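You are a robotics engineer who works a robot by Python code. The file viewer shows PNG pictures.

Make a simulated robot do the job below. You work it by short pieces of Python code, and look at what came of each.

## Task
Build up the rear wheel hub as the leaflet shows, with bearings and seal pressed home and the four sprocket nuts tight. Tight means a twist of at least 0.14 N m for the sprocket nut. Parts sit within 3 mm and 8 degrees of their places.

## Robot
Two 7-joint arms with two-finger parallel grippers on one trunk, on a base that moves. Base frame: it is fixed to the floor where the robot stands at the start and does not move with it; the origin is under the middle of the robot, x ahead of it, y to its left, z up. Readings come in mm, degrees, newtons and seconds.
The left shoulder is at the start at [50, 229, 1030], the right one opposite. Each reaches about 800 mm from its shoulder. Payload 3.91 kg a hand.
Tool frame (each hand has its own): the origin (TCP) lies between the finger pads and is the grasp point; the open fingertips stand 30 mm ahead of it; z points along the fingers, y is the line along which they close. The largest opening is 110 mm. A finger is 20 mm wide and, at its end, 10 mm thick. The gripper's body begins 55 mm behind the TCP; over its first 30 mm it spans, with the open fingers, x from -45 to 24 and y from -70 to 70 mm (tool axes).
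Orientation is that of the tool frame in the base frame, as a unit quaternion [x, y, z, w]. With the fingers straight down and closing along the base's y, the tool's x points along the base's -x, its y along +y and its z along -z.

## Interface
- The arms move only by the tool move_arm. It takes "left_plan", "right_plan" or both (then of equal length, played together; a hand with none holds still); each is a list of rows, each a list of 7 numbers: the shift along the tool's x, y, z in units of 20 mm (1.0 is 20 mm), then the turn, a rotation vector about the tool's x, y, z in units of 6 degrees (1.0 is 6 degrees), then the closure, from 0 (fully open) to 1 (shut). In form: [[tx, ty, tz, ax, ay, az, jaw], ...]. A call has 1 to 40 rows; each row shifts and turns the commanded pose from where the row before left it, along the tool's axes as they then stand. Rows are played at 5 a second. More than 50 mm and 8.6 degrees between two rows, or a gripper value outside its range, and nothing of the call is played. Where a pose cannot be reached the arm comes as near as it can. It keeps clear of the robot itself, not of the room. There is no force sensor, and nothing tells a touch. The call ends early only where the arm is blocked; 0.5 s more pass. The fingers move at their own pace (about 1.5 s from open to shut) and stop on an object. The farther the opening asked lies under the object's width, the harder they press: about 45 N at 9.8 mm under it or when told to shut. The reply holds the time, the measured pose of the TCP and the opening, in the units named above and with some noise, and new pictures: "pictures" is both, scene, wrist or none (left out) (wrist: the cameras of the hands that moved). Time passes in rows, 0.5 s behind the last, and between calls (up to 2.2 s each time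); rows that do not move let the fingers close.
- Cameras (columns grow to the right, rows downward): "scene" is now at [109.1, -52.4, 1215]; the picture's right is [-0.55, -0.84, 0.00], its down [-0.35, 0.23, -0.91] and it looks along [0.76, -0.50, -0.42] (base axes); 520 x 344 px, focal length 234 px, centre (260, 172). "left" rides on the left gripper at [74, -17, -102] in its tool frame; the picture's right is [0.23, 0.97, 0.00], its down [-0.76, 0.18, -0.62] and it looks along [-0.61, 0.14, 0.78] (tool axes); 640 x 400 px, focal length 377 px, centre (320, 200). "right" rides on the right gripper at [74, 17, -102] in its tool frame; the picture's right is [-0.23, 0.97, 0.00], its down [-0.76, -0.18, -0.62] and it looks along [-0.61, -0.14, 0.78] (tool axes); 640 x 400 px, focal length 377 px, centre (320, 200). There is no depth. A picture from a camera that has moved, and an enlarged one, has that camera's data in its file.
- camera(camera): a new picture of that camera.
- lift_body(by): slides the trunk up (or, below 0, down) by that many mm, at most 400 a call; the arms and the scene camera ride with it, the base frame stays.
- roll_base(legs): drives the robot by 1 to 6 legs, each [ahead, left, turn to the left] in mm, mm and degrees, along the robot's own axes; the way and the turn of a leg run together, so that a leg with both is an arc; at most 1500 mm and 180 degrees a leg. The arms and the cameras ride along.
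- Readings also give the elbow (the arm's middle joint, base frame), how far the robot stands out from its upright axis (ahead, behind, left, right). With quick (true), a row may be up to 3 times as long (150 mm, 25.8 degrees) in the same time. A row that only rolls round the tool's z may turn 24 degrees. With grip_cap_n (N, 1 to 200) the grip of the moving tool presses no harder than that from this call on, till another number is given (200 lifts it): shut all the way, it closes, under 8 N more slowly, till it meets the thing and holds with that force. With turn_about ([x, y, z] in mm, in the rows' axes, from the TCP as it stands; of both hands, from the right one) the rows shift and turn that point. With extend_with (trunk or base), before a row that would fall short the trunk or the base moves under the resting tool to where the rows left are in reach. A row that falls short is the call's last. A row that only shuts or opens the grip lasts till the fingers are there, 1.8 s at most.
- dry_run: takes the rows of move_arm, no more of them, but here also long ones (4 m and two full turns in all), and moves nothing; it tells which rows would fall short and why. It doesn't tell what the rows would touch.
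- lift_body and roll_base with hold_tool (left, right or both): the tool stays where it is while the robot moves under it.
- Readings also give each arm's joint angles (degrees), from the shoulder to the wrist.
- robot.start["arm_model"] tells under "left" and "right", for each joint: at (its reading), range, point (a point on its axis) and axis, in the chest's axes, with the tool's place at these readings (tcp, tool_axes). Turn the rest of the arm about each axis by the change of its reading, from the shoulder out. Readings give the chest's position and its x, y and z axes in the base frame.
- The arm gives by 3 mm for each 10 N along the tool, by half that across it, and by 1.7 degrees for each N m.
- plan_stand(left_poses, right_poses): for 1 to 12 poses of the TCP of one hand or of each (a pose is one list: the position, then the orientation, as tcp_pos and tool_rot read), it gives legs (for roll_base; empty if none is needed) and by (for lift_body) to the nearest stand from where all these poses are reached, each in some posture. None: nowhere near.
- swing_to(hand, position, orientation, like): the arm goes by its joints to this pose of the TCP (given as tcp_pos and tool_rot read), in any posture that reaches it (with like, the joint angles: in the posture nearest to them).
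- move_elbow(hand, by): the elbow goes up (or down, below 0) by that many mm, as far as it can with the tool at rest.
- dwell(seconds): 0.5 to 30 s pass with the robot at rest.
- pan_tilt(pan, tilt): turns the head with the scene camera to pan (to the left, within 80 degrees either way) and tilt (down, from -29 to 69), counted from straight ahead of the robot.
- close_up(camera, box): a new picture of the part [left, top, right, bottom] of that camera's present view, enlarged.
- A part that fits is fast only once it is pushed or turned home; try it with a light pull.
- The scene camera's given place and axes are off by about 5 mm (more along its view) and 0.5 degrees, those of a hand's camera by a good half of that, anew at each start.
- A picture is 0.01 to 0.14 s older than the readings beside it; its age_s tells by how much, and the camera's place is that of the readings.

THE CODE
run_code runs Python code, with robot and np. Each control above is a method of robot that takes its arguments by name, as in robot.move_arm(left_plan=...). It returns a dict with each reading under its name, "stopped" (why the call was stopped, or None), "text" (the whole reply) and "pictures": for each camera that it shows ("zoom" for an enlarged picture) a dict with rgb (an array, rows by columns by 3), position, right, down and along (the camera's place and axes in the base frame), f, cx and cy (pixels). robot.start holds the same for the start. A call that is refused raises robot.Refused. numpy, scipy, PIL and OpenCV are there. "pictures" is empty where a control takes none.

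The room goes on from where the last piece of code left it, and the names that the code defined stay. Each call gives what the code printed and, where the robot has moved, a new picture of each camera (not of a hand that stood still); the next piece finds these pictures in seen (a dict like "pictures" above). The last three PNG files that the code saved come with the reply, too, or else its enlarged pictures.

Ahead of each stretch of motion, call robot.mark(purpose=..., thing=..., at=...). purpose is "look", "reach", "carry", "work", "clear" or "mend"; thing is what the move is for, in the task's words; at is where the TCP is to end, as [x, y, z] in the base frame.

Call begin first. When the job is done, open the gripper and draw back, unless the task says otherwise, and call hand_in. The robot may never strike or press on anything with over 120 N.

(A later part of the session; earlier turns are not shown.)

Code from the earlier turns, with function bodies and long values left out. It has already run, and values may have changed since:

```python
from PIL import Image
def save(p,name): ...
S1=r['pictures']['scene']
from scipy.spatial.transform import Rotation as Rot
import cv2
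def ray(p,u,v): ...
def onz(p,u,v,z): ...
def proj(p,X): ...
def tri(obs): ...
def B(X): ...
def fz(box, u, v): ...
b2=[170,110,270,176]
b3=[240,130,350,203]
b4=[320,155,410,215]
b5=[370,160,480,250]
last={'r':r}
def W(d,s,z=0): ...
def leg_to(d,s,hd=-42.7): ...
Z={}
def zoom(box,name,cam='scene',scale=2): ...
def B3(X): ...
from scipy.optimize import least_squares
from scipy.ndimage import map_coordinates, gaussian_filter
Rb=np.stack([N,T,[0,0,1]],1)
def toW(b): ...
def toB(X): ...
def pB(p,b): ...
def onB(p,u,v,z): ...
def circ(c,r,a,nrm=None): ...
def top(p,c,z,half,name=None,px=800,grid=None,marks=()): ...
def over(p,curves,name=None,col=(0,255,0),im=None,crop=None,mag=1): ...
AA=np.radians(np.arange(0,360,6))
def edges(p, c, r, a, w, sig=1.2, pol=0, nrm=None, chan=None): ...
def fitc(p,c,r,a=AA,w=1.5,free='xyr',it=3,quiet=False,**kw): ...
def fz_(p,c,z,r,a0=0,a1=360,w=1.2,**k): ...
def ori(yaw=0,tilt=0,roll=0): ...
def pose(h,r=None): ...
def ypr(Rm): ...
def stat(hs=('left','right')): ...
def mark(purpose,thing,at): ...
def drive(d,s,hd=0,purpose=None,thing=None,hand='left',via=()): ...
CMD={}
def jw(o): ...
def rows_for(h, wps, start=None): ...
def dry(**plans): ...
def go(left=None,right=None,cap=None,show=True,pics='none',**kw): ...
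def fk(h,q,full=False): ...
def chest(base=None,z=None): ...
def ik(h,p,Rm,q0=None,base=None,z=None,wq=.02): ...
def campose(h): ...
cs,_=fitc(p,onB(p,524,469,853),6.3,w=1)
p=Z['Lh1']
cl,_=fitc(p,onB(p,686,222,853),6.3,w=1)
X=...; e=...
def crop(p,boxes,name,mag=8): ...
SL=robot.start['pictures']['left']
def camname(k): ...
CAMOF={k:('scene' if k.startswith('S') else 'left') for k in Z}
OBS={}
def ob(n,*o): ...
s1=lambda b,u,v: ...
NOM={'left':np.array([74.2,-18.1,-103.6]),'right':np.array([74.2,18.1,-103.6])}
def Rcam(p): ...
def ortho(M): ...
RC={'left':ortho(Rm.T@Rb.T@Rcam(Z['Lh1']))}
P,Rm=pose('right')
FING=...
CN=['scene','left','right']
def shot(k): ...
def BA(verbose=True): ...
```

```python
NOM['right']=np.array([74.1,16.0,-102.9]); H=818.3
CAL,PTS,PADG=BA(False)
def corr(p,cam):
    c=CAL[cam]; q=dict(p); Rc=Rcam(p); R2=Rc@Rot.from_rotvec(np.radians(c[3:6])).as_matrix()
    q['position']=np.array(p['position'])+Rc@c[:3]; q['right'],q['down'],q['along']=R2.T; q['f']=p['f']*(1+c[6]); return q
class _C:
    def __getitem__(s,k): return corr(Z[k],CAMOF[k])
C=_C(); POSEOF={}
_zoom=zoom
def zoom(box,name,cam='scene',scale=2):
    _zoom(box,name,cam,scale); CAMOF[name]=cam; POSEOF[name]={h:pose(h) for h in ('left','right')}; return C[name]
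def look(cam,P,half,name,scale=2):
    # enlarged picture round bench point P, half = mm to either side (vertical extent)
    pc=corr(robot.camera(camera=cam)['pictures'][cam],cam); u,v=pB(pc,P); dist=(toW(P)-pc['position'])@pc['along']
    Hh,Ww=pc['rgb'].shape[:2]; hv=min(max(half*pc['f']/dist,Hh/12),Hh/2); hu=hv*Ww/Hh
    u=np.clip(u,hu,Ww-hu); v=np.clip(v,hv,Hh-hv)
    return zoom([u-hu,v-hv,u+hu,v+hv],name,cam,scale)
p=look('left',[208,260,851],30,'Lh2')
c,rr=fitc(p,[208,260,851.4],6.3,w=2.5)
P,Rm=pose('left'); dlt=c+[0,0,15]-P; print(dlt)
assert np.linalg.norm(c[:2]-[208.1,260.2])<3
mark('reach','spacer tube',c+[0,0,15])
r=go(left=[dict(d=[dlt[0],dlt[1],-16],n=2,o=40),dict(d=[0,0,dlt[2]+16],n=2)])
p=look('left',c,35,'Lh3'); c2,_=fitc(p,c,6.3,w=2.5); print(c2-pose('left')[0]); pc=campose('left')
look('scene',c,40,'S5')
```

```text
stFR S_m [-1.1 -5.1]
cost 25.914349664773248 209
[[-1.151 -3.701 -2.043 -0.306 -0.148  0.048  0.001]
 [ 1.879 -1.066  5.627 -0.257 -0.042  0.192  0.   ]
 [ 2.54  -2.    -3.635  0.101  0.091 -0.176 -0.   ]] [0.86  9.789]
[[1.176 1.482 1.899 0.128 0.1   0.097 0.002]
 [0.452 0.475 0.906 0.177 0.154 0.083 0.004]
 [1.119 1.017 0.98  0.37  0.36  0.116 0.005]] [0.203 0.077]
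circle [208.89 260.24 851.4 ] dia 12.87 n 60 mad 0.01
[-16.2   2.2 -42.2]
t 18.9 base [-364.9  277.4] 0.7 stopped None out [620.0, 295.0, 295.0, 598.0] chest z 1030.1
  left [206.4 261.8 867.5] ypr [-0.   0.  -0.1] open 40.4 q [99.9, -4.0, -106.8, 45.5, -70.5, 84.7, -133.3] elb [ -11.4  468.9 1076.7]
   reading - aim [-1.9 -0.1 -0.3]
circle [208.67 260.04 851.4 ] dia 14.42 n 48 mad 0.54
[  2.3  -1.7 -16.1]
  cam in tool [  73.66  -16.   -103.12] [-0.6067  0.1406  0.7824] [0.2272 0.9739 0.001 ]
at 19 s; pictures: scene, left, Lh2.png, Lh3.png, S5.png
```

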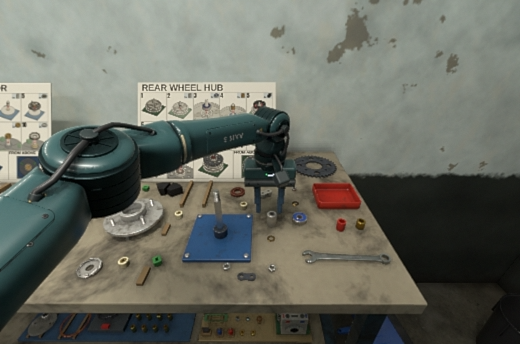

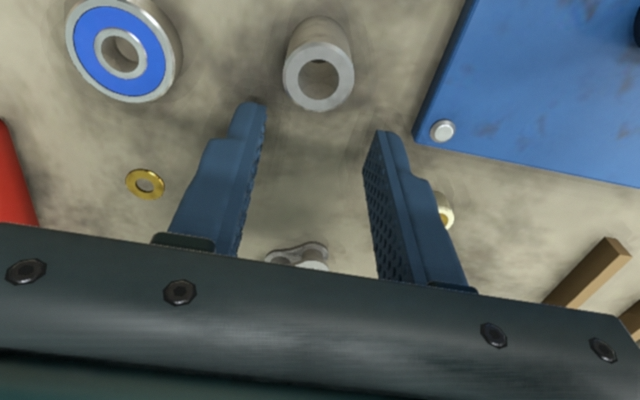

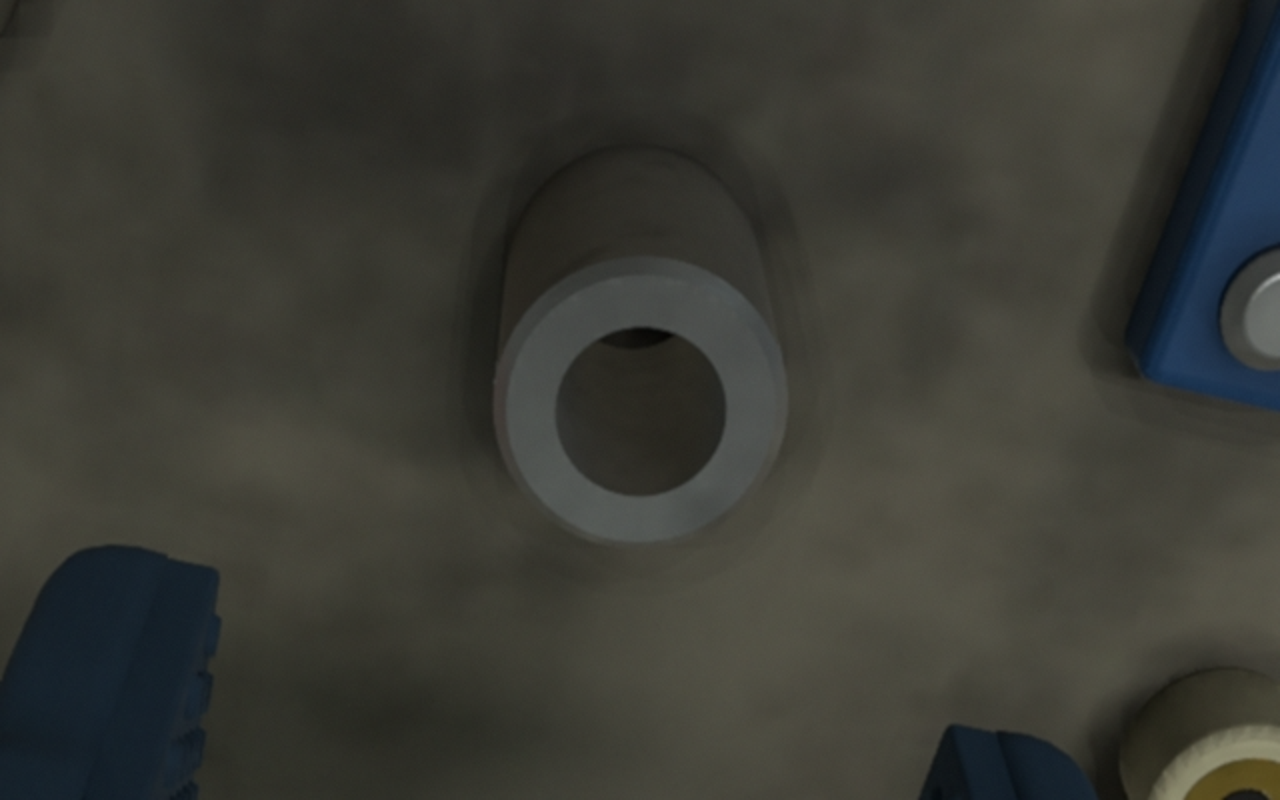

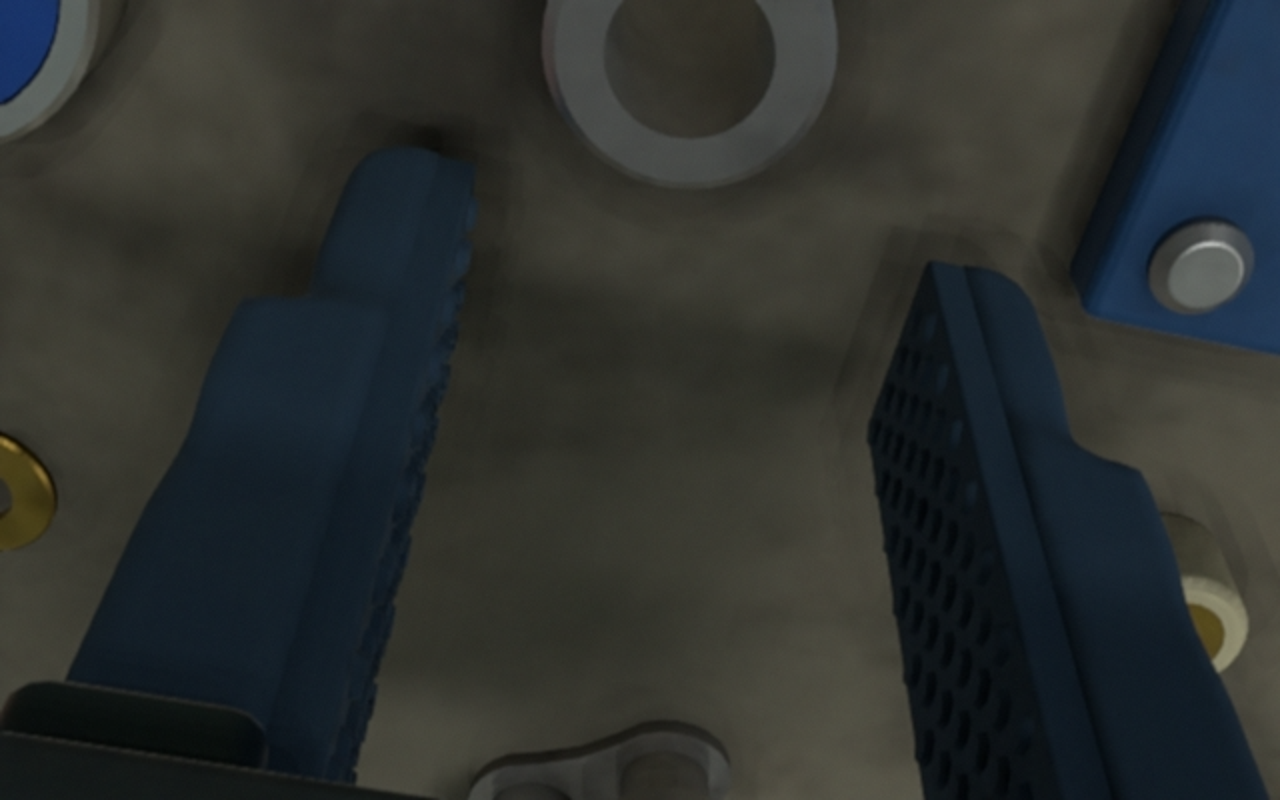

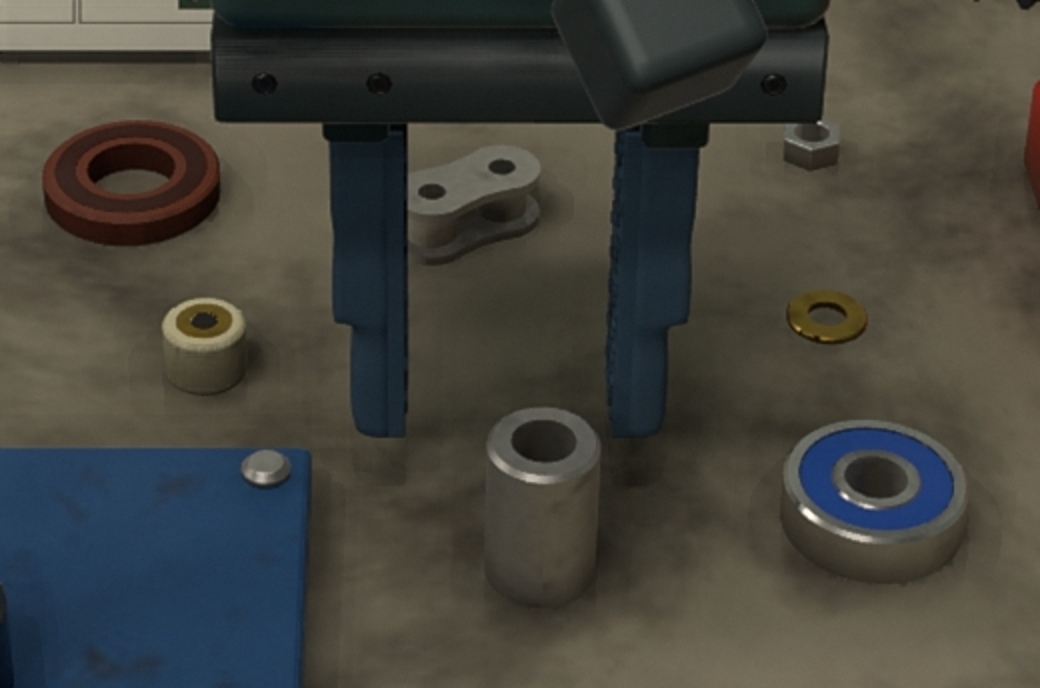

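```python
def tool_of(name):
    p=Z[name];h=CAMOF[name]; Rt=Rb.T@Rcam(p)@RC[h].T; return toB(p['position'])-Rt@NOM[h],Rt
p=look('left',[180,256,851],30,'Lh3')
c0=onB(C['S5'],543,441,851.4);print(c0)
c,rr=fitc(p,onB(p,*pB(p,c0),851.4),6.4,w=3); cS,_=fitc(C['S5'],c0,6.4,w=1)
print(tool_of('Lh3')[0],c-tool_of('Lh3')[0])
over(p,[circ(c,rr,AA)],'a')
```

```text
[179.1 256.7 851.4]
circle [178.08 257.67 851.4 ] dia 12.89 n 60 mad 0.01
circle [179.11 256.46 851.4 ] dia 12.58 n 60 mad 0.04
[206.9 263.8 867. ] [-28.8  -6.1 -15.6]
at 19 s; pictures: Lh3.png, a.png
```

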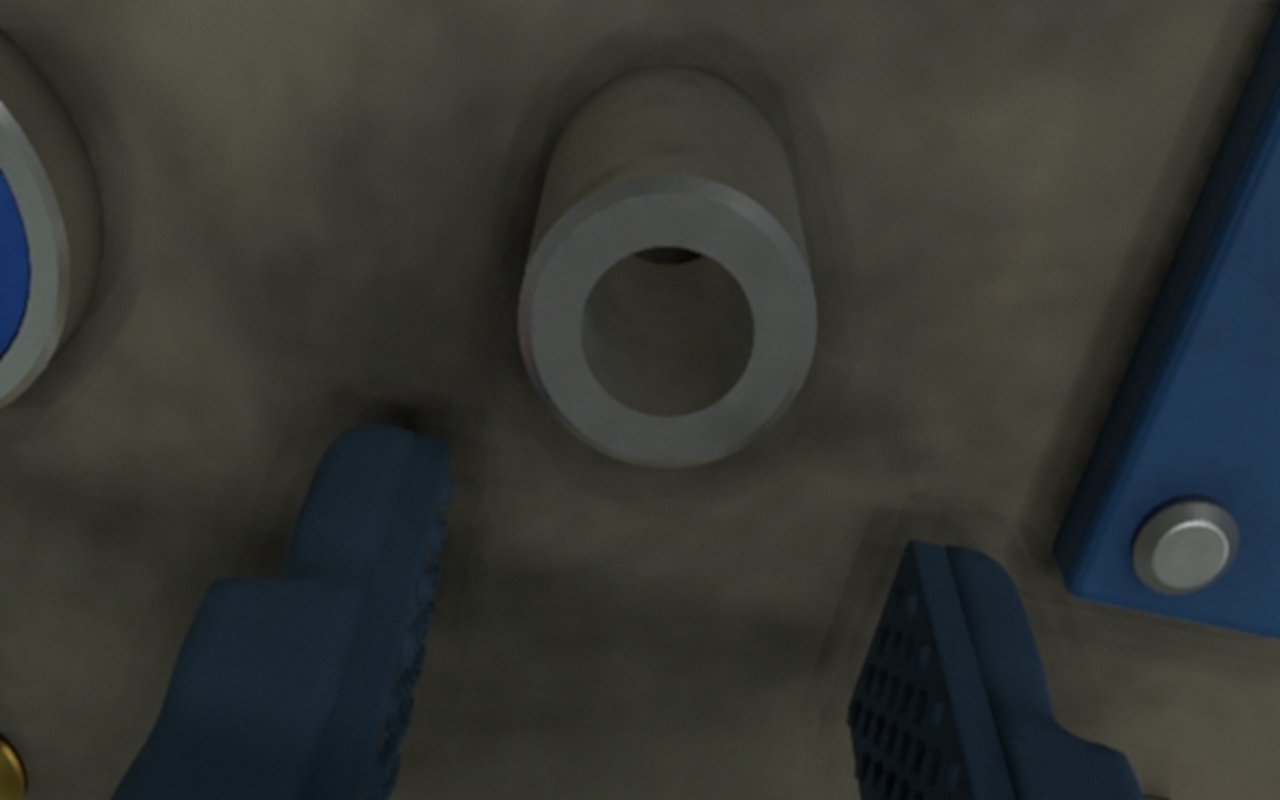

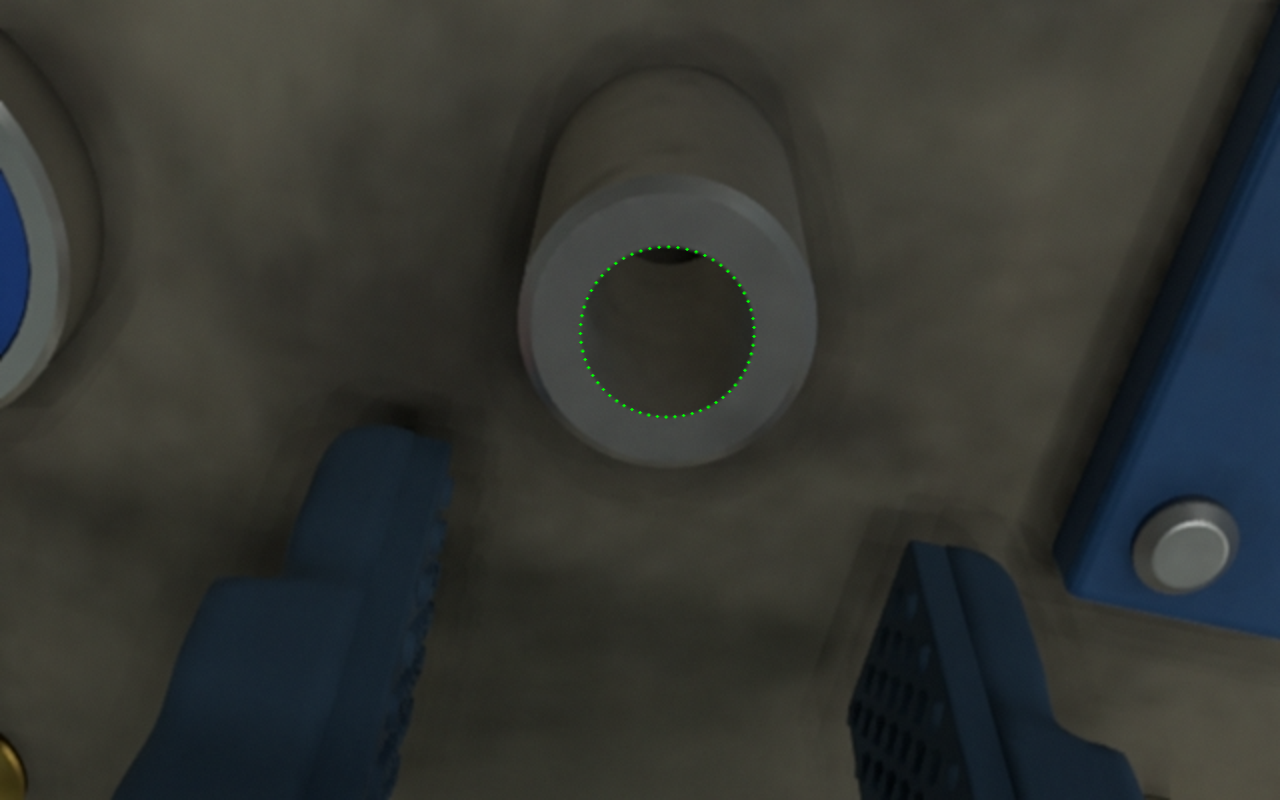

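```python
mark('mend','spacer tube',c+[0,0,15.6])
r=go(left=[dict(d=[-9,-5.5,0],n=1),dict(d=[-19.8,-.6,0],n=2)])
p=look('left',c,30,'Lh4'); c2,_=fitc(p,c,6.4,w=2.5); print(c2-tool_of('Lh4')[0],tool_of('Lh4')[0]); pc=campose('left')
```

```text
t 19.8 base [-364.9  277.4] 0.7 stopped None out [590.0, 295.0, 295.0, 598.0] chest z 1030.1
  left [177.8 256.5 868.1] ypr [-0.   0.  -0.1] open 40.4 q [101.9, -0.4, -106.5, 57.0, -70.8, 82.8, -125.9] elb [  -8.1  487.9 1089. ]
   reading - aim [-1.7  0.7  0.3]
circle [179.01 258.01 851.4 ] dia 13.00 n 60 mad 0.01
[  1.2   1.8 -17.4] [177.9 256.2 868.8]
  cam in tool [  74.25  -18.31 -104.22] [-0.6075  0.141   0.7818] [0.2265 0.974  0.0005]
at 20 s; pictures: scene, left, Lh4.png
```

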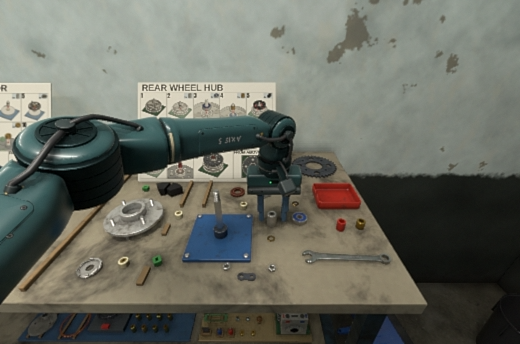

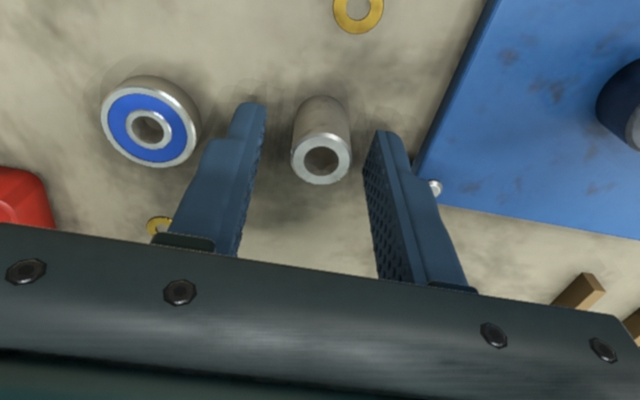

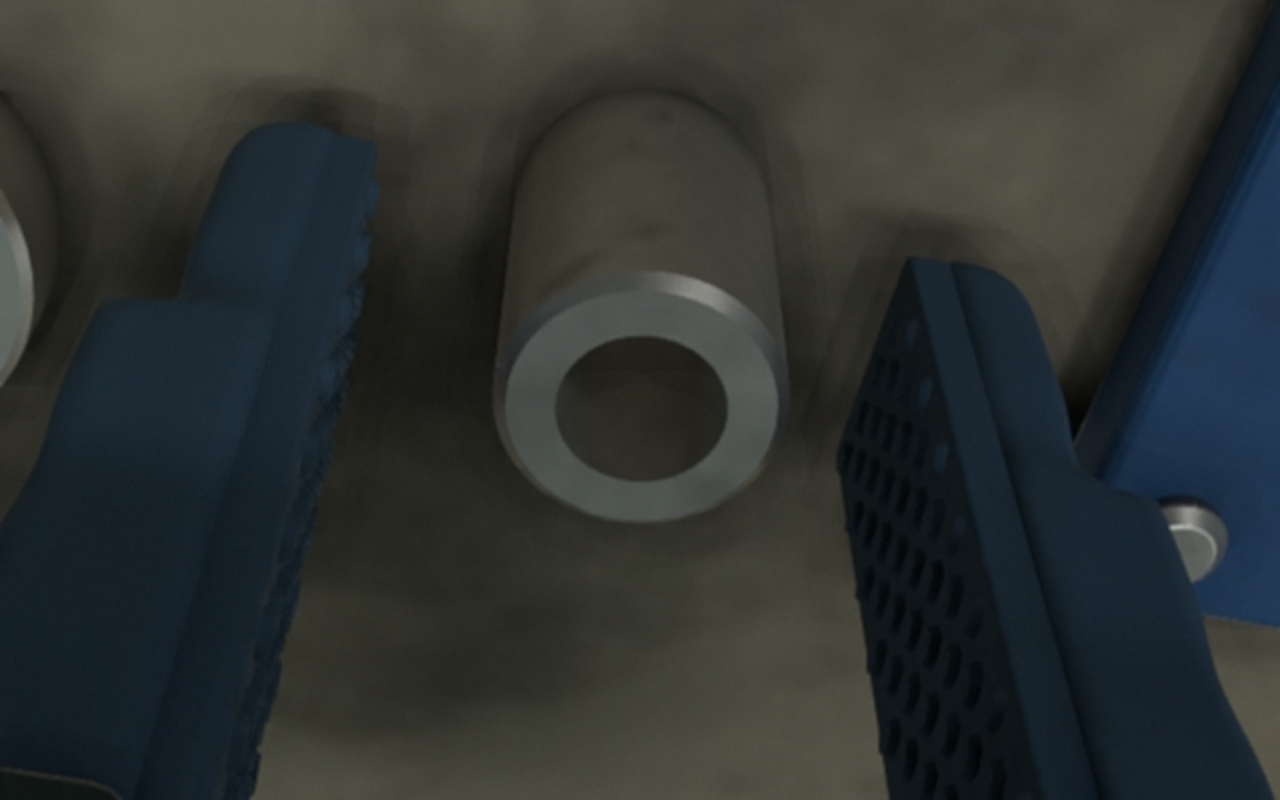

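```python
mark('reach','spacer tube',c+[0,0,15.6])
r=go(left=[dict(d=[.7,1.4,-.5],n=1,o=30),dict(n=1,o=0)],cap=25)
p=look('left',c,30,'Lh5'); c2,_=fitc(p,c,6.45,w=2.5,free='xyz'); print(c2-tool_of('Lh5')[0],tool_of('Lh5')[0]); pc=campose('left')
assert 17<r['left_opening']<24
mark('carry','spacer tube',[90,440,1020])
r=go(left=[dict(d=[0,0,30],n=2),dict(p=[165,275,990]),dict(p=[90,440,1020])])
P,Rm=pose('left')
p=look('left',P+[0,0,-16],30,'Lh6'); c2,_=fitc(p,P+[0,0,-16],6.45,w=2.5,free='xyz'); print(c2-tool_of('Lh6')[0],tool_of('Lh6')[0]); pc=campose('left')
```

```text
t 21.2 base [-364.9  277.4] 0.7 stopped None out [592.0, 295.0, 295.0, 598.0] chest z 1030.1
  left [180.1 256.3 868.7] ypr [-0.   0.  -0.1] open 21.1 q [101.8, -0.6, -106.4, 56.4, -70.8, 83.0, -126.2] elb [ -12.5  484.7 1088.4]
   reading - aim [-0.1 -0.9  1.4]
circle [178.46 256.57 850.86] dia 12.90 n 60 mad 0.01
[ -0.5   0.  -16.7] [179.  256.5 867.5]
  cam in tool [  75.28  -17.63 -102.52] [-0.6061  0.1395  0.7831] [0.2268 0.9739 0.0021]
t 23.7 base [-364.9  277.4] 0.7 stopped None out [500.0, 295.0, 463.0, 598.0] chest z 1030.2
  left [  87.8  438.9 1020. ] ypr [-0.   0.1 -0.2] open 21.1 q [122.1, 36.3, -101.0, 93.7, -63.8, 96.7, -124.0] elb [ -95.8  676.  1163.8]
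   reading - aim [-2.2 -1.1  0. ]
circle [  69.63  435.07 1031.02] dia 12.90 n 54 mad 0.32
[-16.7  -4.7  11.9] [  86.3  439.7 1019.2]
  cam in tool [  75.61  -17.24 -102.75] [-0.6067  0.1414  0.7822] [0.2276 0.9737 0.0004]
at 24 s; pictures: scene, left, Lh5.png, Lh6.png
```

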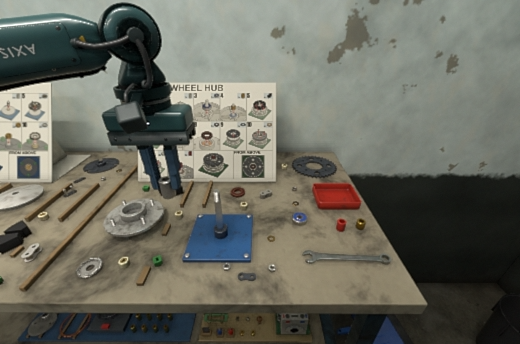

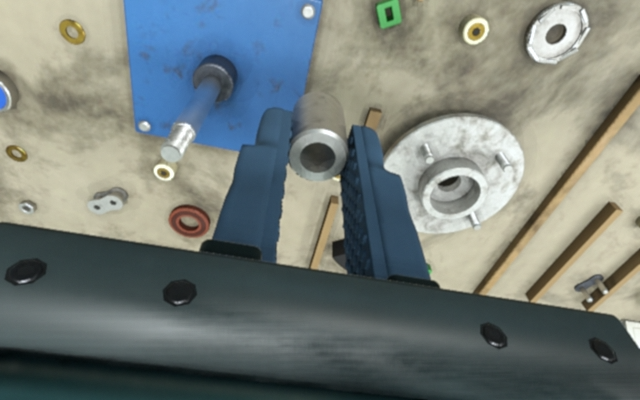

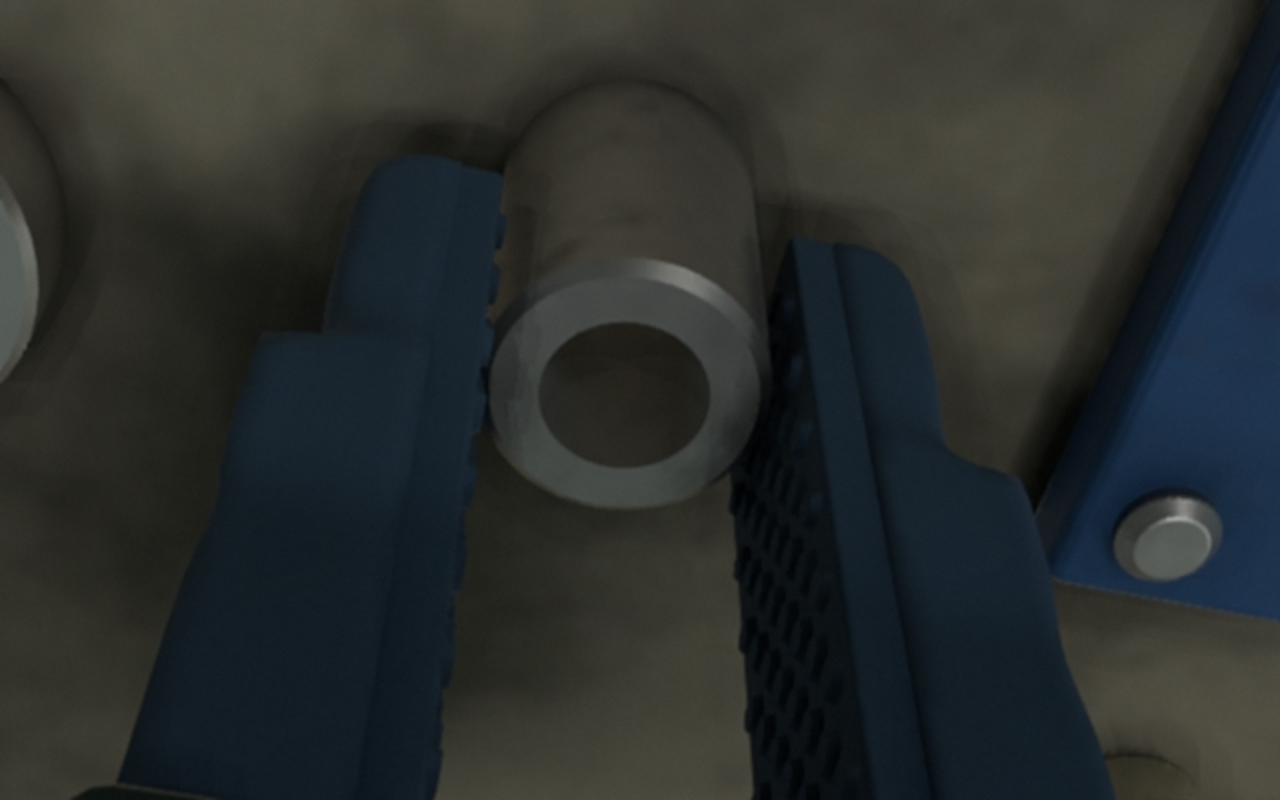

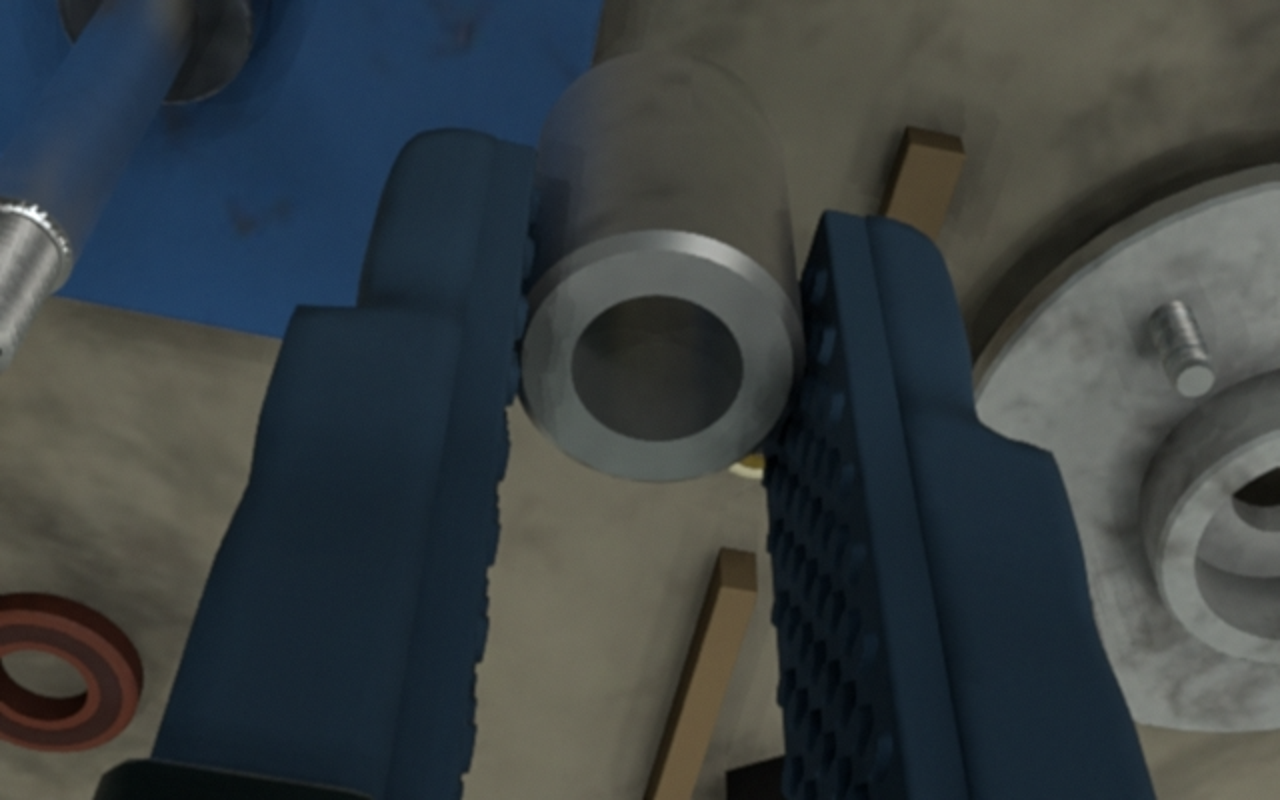

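```python
tgt=[170,165,965]
q1,e,el=ik('right',tgt,ori(0),[103,30,-90,80,-78,100,-128]);print(q1,e,el)
q0=np.array(last['r']['right_joint angles']); c_,Rc_=chest()
for t in np.linspace(0,1,9):
    a,b,pts=fk('right',q0+(q1-q0)*t,True); print(Rc_@a+c_,ypr(Rc_@b),Rc_@pts[3]+c_)
```

```text
[ 104.3   23.3  -89.6   73.6  -79.1   99.4 -128.4] 0.001954614505973446 [ -28.9  -54.2 1102.2]
[ -80.5 -107.3 1038.9] [ 0.5 -0.   0. ] [-314.9 -252.4 1108.7]
[ -54.  -118.  1011.7] [-5.5  0.  12. ] [-302.  -261.2 1055.8]
[ -18.4 -108.6  982.5] [-7.9 -2.3 21.7] [-270.6 -259.  1011.2]
[ 22.9 -78.2 958.3] [-7.2 -5.4 28. ] [-225.3 -245.8  981.4]
[ 63.7 -30.4 943.1] [-4.5 -8.1 30.4] [-172.6 -222.3  970.3]
[ 98.7  27.1 937.3] [-1.5 -9.6 28.5] [-120.  -189.8  979.6]
[125.9  84.5 939.1] [ 0.6 -9.3 22.2] [ -74.8 -149.7 1007.7]
[148.1 132.6 947.3] [ 1.  -6.4 12.3] [ -43.1 -103.9 1050.5]
[170. 165. 965.] [-0.  0.  0.] [ -28.9  -54.2 1102.2]
at 24 s; pictures: none, as the robot has not moved
```

```python
def swing(h,p,Rm,like):
    r=robot.swing_to(hand=h,position=[float(x) for x in toW(p)],orientation=[float(x) for x in Rot.from_matrix(Rb@Rm).as_quat()],like=[float(x) for x in like])
    last['r']=r; CMD[h]=(np.array(p,float),Rm); stat((h,)); return r
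mark('reach','blue bearing',[193,189,853])
swing('right',tgt,ori(0),q1)
r=go(right=[dict(p=[193,189,895],o=56,v=30)])
p=look('right',[193,189,830],45,'Rh1'); pc=campose('right')
def fitg(p,c,r,span=5,step=1.,a=AA,w=1.,sig=1.5,chan=None,**kw):
    # coarse search of the circle's centre, then fine fit
    img=np.asarray(p['rgb']).astype(float); chs=[img@np.array(chan)] if chan is not None else [img[...,i] for i in range(3)]
    ppm=np.linalg.norm(pB(p,np.array(c)+[0,1,0])-pB(p,c)); chs=[gaussian_filter(x,max(1,ppm*.25)) for x in chs]
    best=(-1,None); g=np.arange(-span,span+.01,step*.5)
    for dx in g:
        cs=np.array([[c[0]+dx,c[1]+dy,c[2]] for dy in g])
        u1=pB(p,cs[:,None]+circ([0,0,0],r-.5,a));u2=pB(p,cs[:,None]+circ([0,0,0],r+.5,a))
        m=np.sqrt(sum((map_coordinates(x,[u1[...,1],u1[...,0]],order=1,mode='nearest')-map_coordinates(x,[u2[...,1],u2[...,0]],order=1,mode='nearest'))**2 for x in chs))
        sc=np.sqrt(m).mean(1); i=sc.argmax()
        if sc[i]>best[0]: best=(sc[i],cs[i])
    return fitc(p,best[1],r,a=a,w=w,chan=chan,**kw)
c,rr=fitg(p,[193,189,830],15.2,chan=[-1,0,1]); print(c-tool_of('Rh1')[0],tool_of('Rh1')[0])
over(p,[circ(c,rr,AA)],'Rh1o')
zoom([200,90,300,160],'rf3','right');zoom([350,80,450,150],'rf4','right')
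```

```text
t 27.3 base [-364.9  277.4] 0.7 stopped None out [583.0, 295.0, 463.0, 396.0] chest z 1030.2
  right [169.9 164.5 964.9] ypr [-0.1 -0.1 -0. ] open 109.9 q [103.7, 23.3, -88.9, 73.3, -79.5, 99.9, -128.4] elb [ -29.4  -54.6 1098.8]
t 28.3 base [-364.9  277.4] 0.7 stopped None out [606.0, 295.0, 463.0, 372.0] chest z 1029.7
  right [191.7 189.2 894.5] ypr [-0.1 -0.2 -0.2] open 55.8 q [97.8, 18.3, -93.0, 67.8, -82.8, 92.6, -130.0] elb [ -18.   -27.7 1069.5]
   reading - aim [-1.3  0.2 -0.5]
  cam in tool [  72.61   16.78 -102.34] [-0.6051 -0.141   0.7837] [-0.2274  0.9738 -0.0003]
circle [193.45 190.45 830.  ] dia 30.64 n 60 mad 0.03
[  0.5   0.6 -63.8] [193.  189.8 893.8]
at 28 s; pictures: scene, right, Rh1o.png, rf3.png, rf4.png
```

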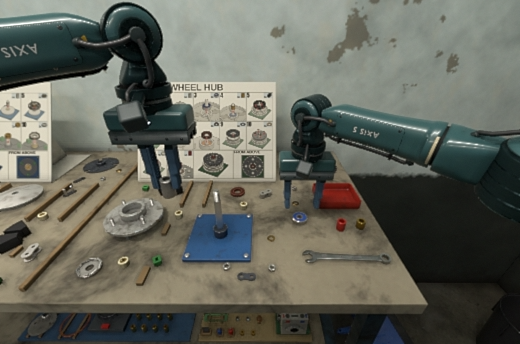

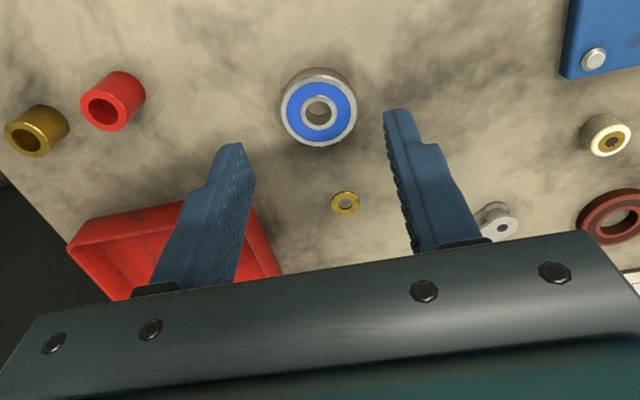

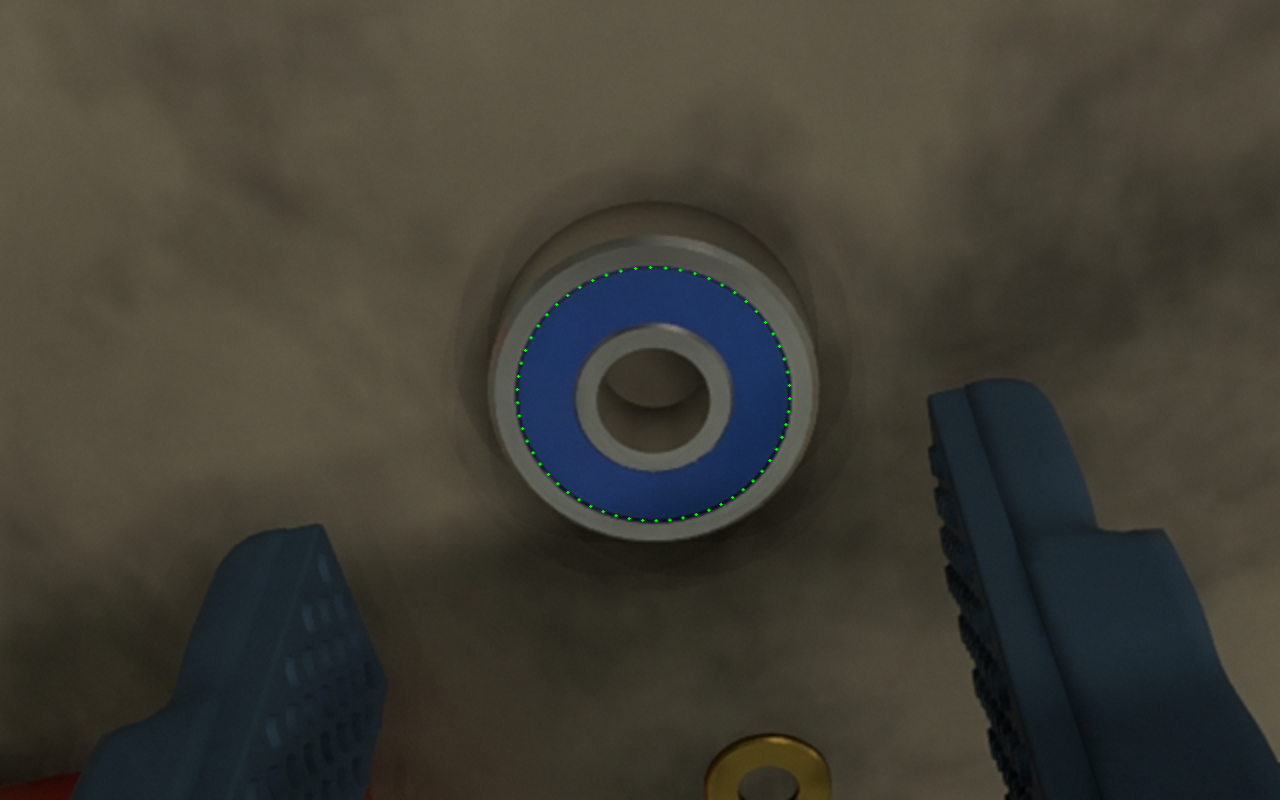

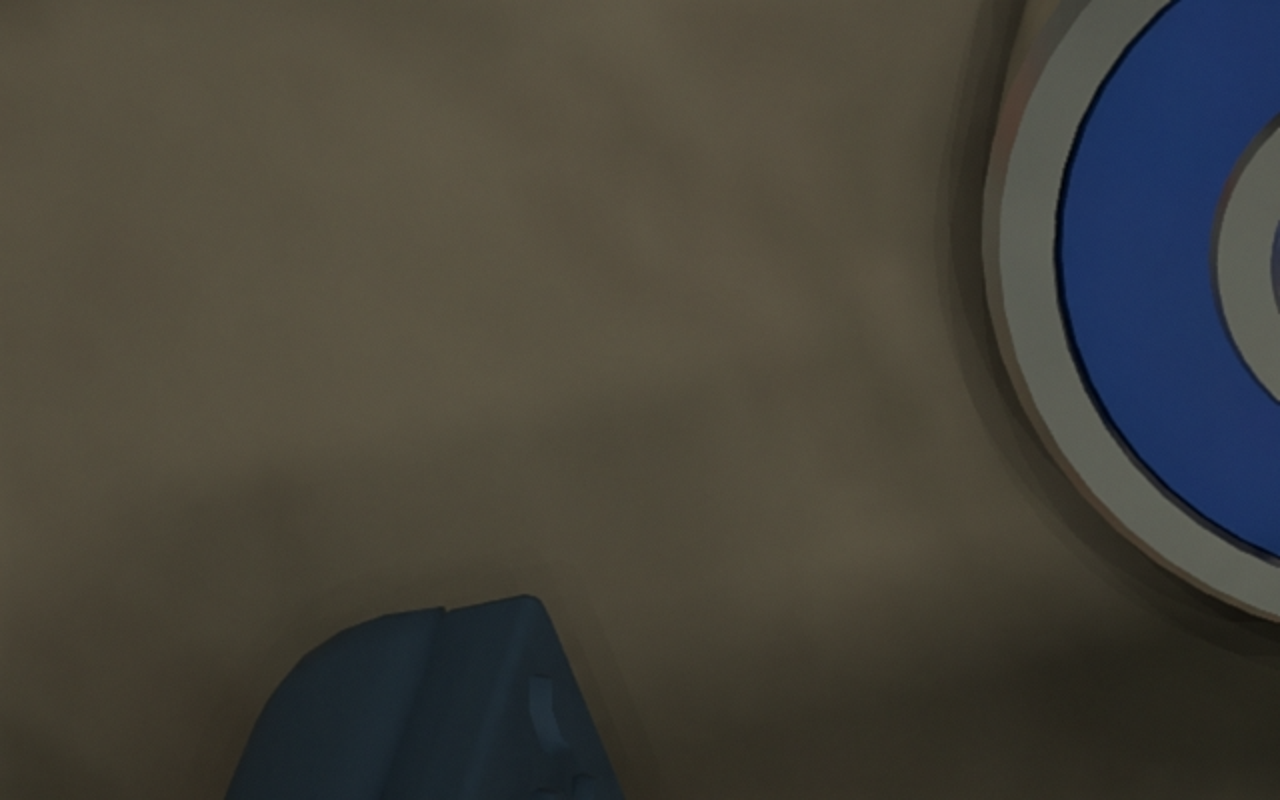

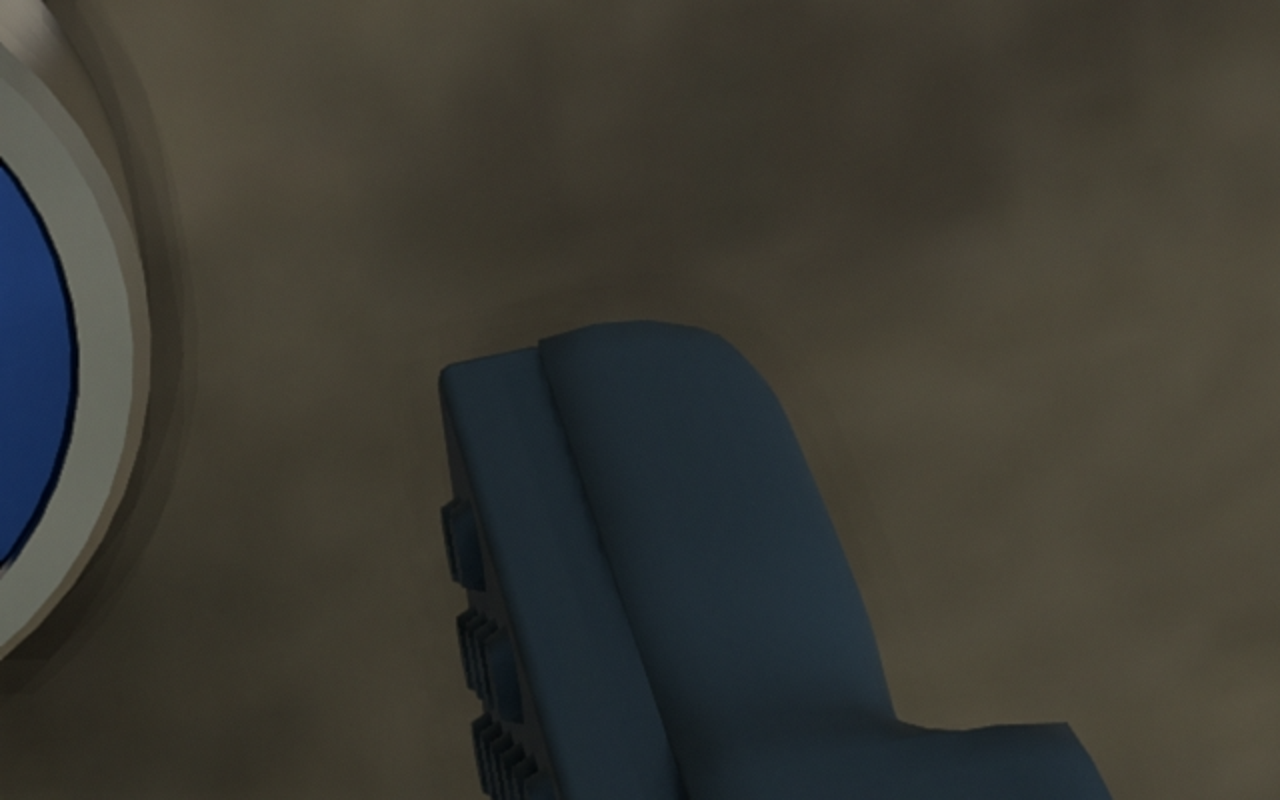

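```python
p=zoom([0,55,160,165],'Rh2','right'); p2=zoom([460,30,640,250],'Rh3','right')
cr,rr=fitg(p,[163,98,842.5],6.5); cb,rb=fitg(p,[169,52,838.3],6.5)
over(p,[circ(cr,rr,AA),circ(cb,rb,AA),circ([cr[0],cr[1],H],10,AA),circ([cb[0],cb[1],H],10,AA),circ([cr[0],cr[1],cr[2]-.5],10,AA),circ([cb[0],cb[1],cb[2]-.5],10,AA)],'Rh2o')
```

```text
circle [165.54  98.43 842.5 ] dia 12.84 n 60 mad 0.01
circle [171.75  50.53 838.3 ] dia 12.82 n 60 mad 0.01
at 28 s; pictures: Rh2.png, Rh3.png, Rh2o.png
```

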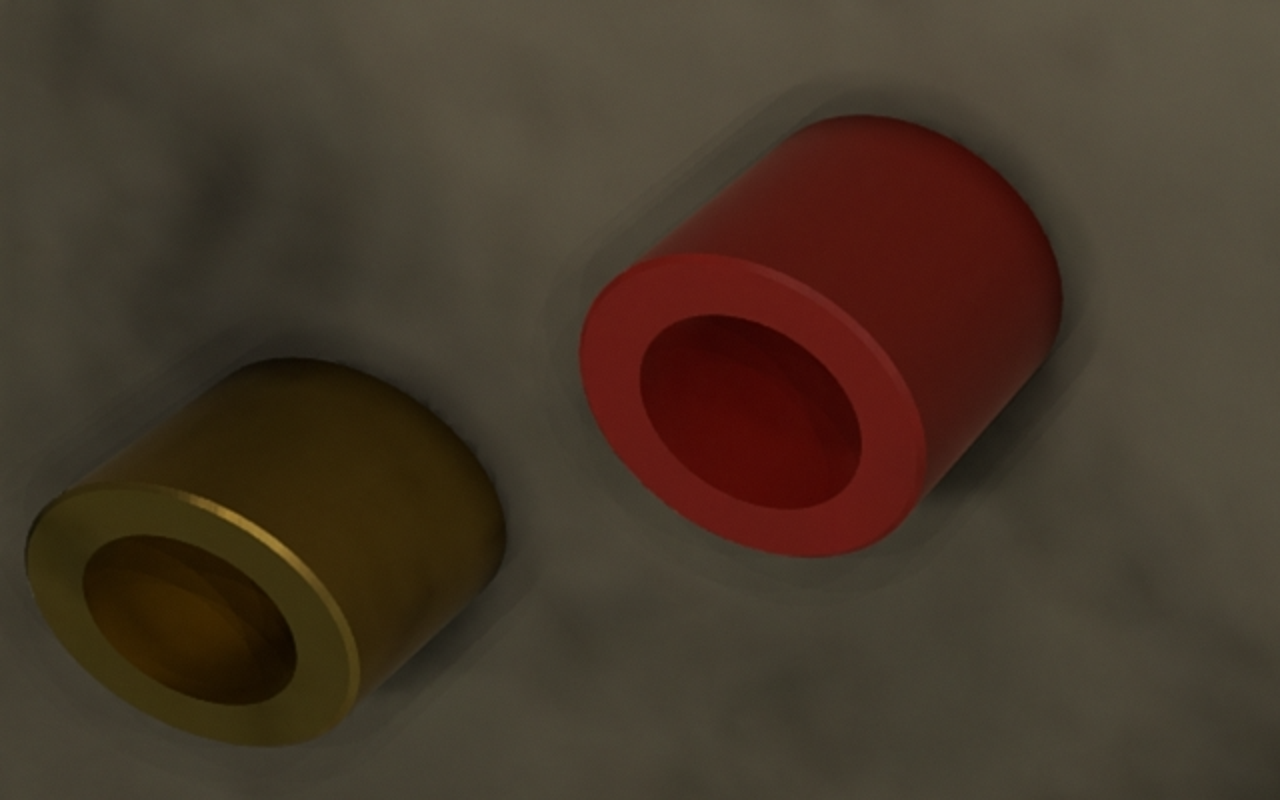

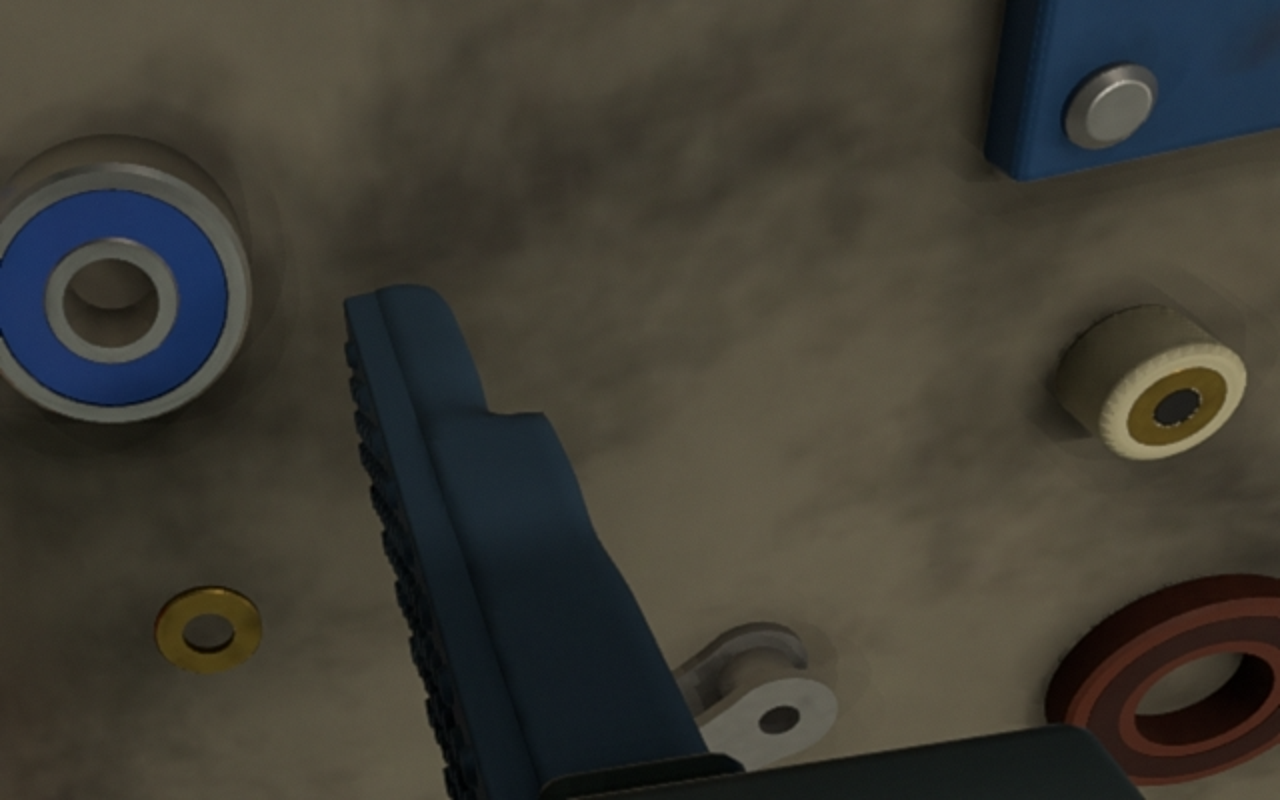

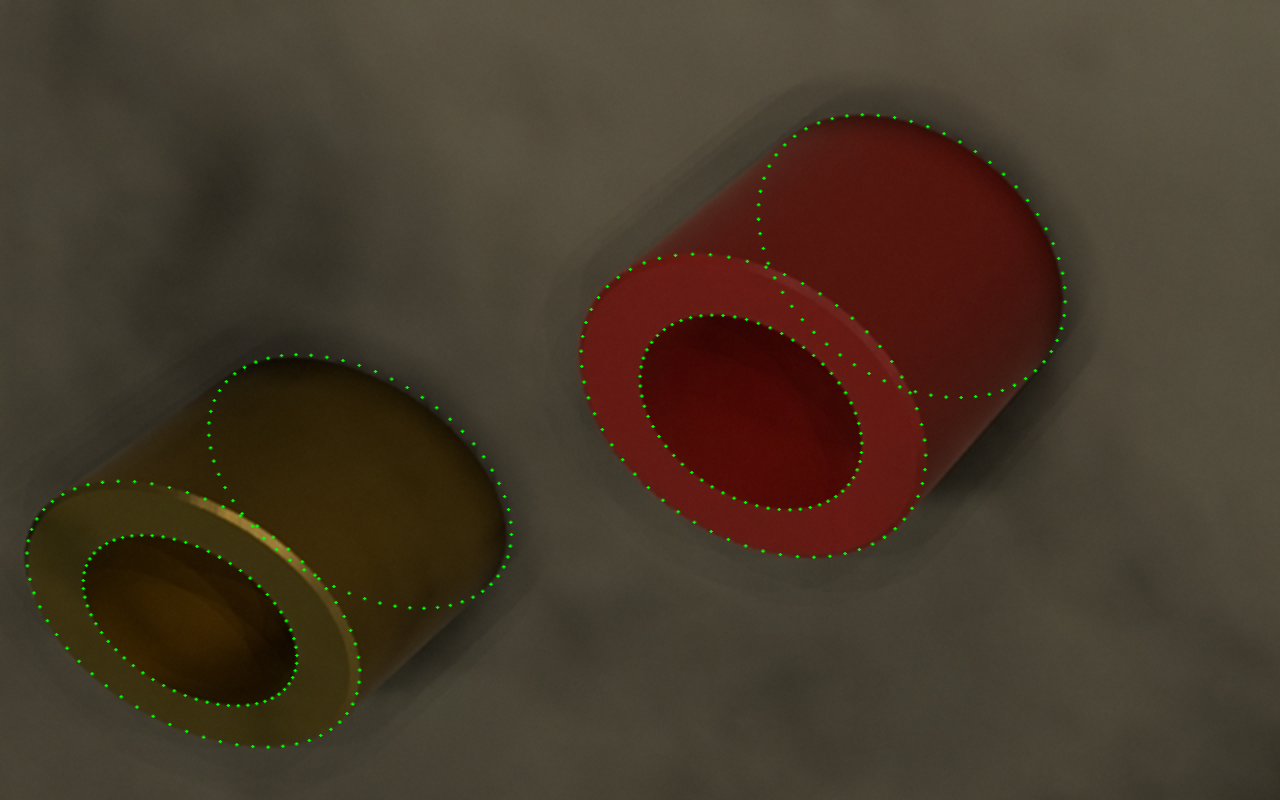

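```python
FING+=[('rf3',1,-1,55.8,540,593),('rf4',1,1,55.8,437,367),('Rh1',-1,-1,55.8,388,685)]
ob('blue',('Rh3',111,302));ob('w2',('Rh3',208,631));ob('scr',('Rh3',1115,108));ob('rol1',('Rh3',1177,407));ob('l1',('Rh3',779,720))
ob('red',('Rh2',)+tuple(pB(C['Rh2'],cr)),('S3_b',648,581),('S_r2',818,348),s1(b5,513,358));ob('brass',('Rh2',)+tuple(pB(C['Rh2'],cb)),('S3_b',797,578),('S_r2',932,346),s1(b5,667,412))
CAL,PTS,PADG=BA(False); print({k:PTS[k] for k in ('red','brass','blue','w2','axle')})
c,rr=fitg(C['Rh1'],[193,189,830.3],6.4); t0=tool_of('Rh1')[0]; dlt=c-t0+[0,0,22.5];print(dlt)
r=go(right=[dict(d=[dlt[0],dlt[1],-22],n=1,o=52),dict(d=[0,0,dlt[2]+22],n=2)])
p=look('right',c,40,'Rh4'); c2,rr2=fitg(p,c,rr,free='xyz'); print(c2-tool_of('Rh4')[0],tool_of('Rh4')[0])
```

```text
stFR S_m [-1.1 -5.1]
cost 32.51913144460601 247
[[-1.11  -4.373 -2.591 -0.338 -0.191  0.032  0.002]
 [ 1.688 -1.087  6.033 -0.258  0.024  0.188 -0.001]
 [ 2.443 -2.367 -3.785 -0.039  0.127 -0.118  0.002]] [0.802 9.752]
[[1.109 1.367 1.776 0.122 0.094 0.086 0.002]
 [0.442 0.445 0.81  0.167 0.15  0.078 0.004]
 [0.502 0.595 0.942 0.215 0.166 0.078 0.005]] [0.162 0.069]
{'red': array([165.3,  98.4, 842.9]), 'brass': array([171.4,  50.9, 838.7]), 'blue': array([193.2, 189.7, 830.2]), 'w2': array([258.8, 190.8, 820.4]), 'axle': array([ 108.4, 1061.1,  943.7])}
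circle [193.6  190.46 830.3 ] dia 12.78 n 60 mad 0.01
[  0.6   0.6 -41. ]
t 29.2 base [-364.9  277.4] 0.7 stopped None out [606.0, 295.0, 463.0, 373.0] chest z 1029.7
  right [193.7 189.1 854.3] ypr [-0.1 -0.2 -0.2] open 52.1 q [94.2, 18.5, -94.4, 68.5, -85.0, 88.8, -129.6] elb [ -15.6  -28.1 1052.1]
   reading - aim [ 0.1 -0.5  0.3]
circle [194.53 190.18 829.75] dia 12.78 n 60 mad 0.02
[  0.3   0.1 -23.5] [194.2 190.1 853.2]
at 29 s; pictures: scene, right, Rh4.png
```

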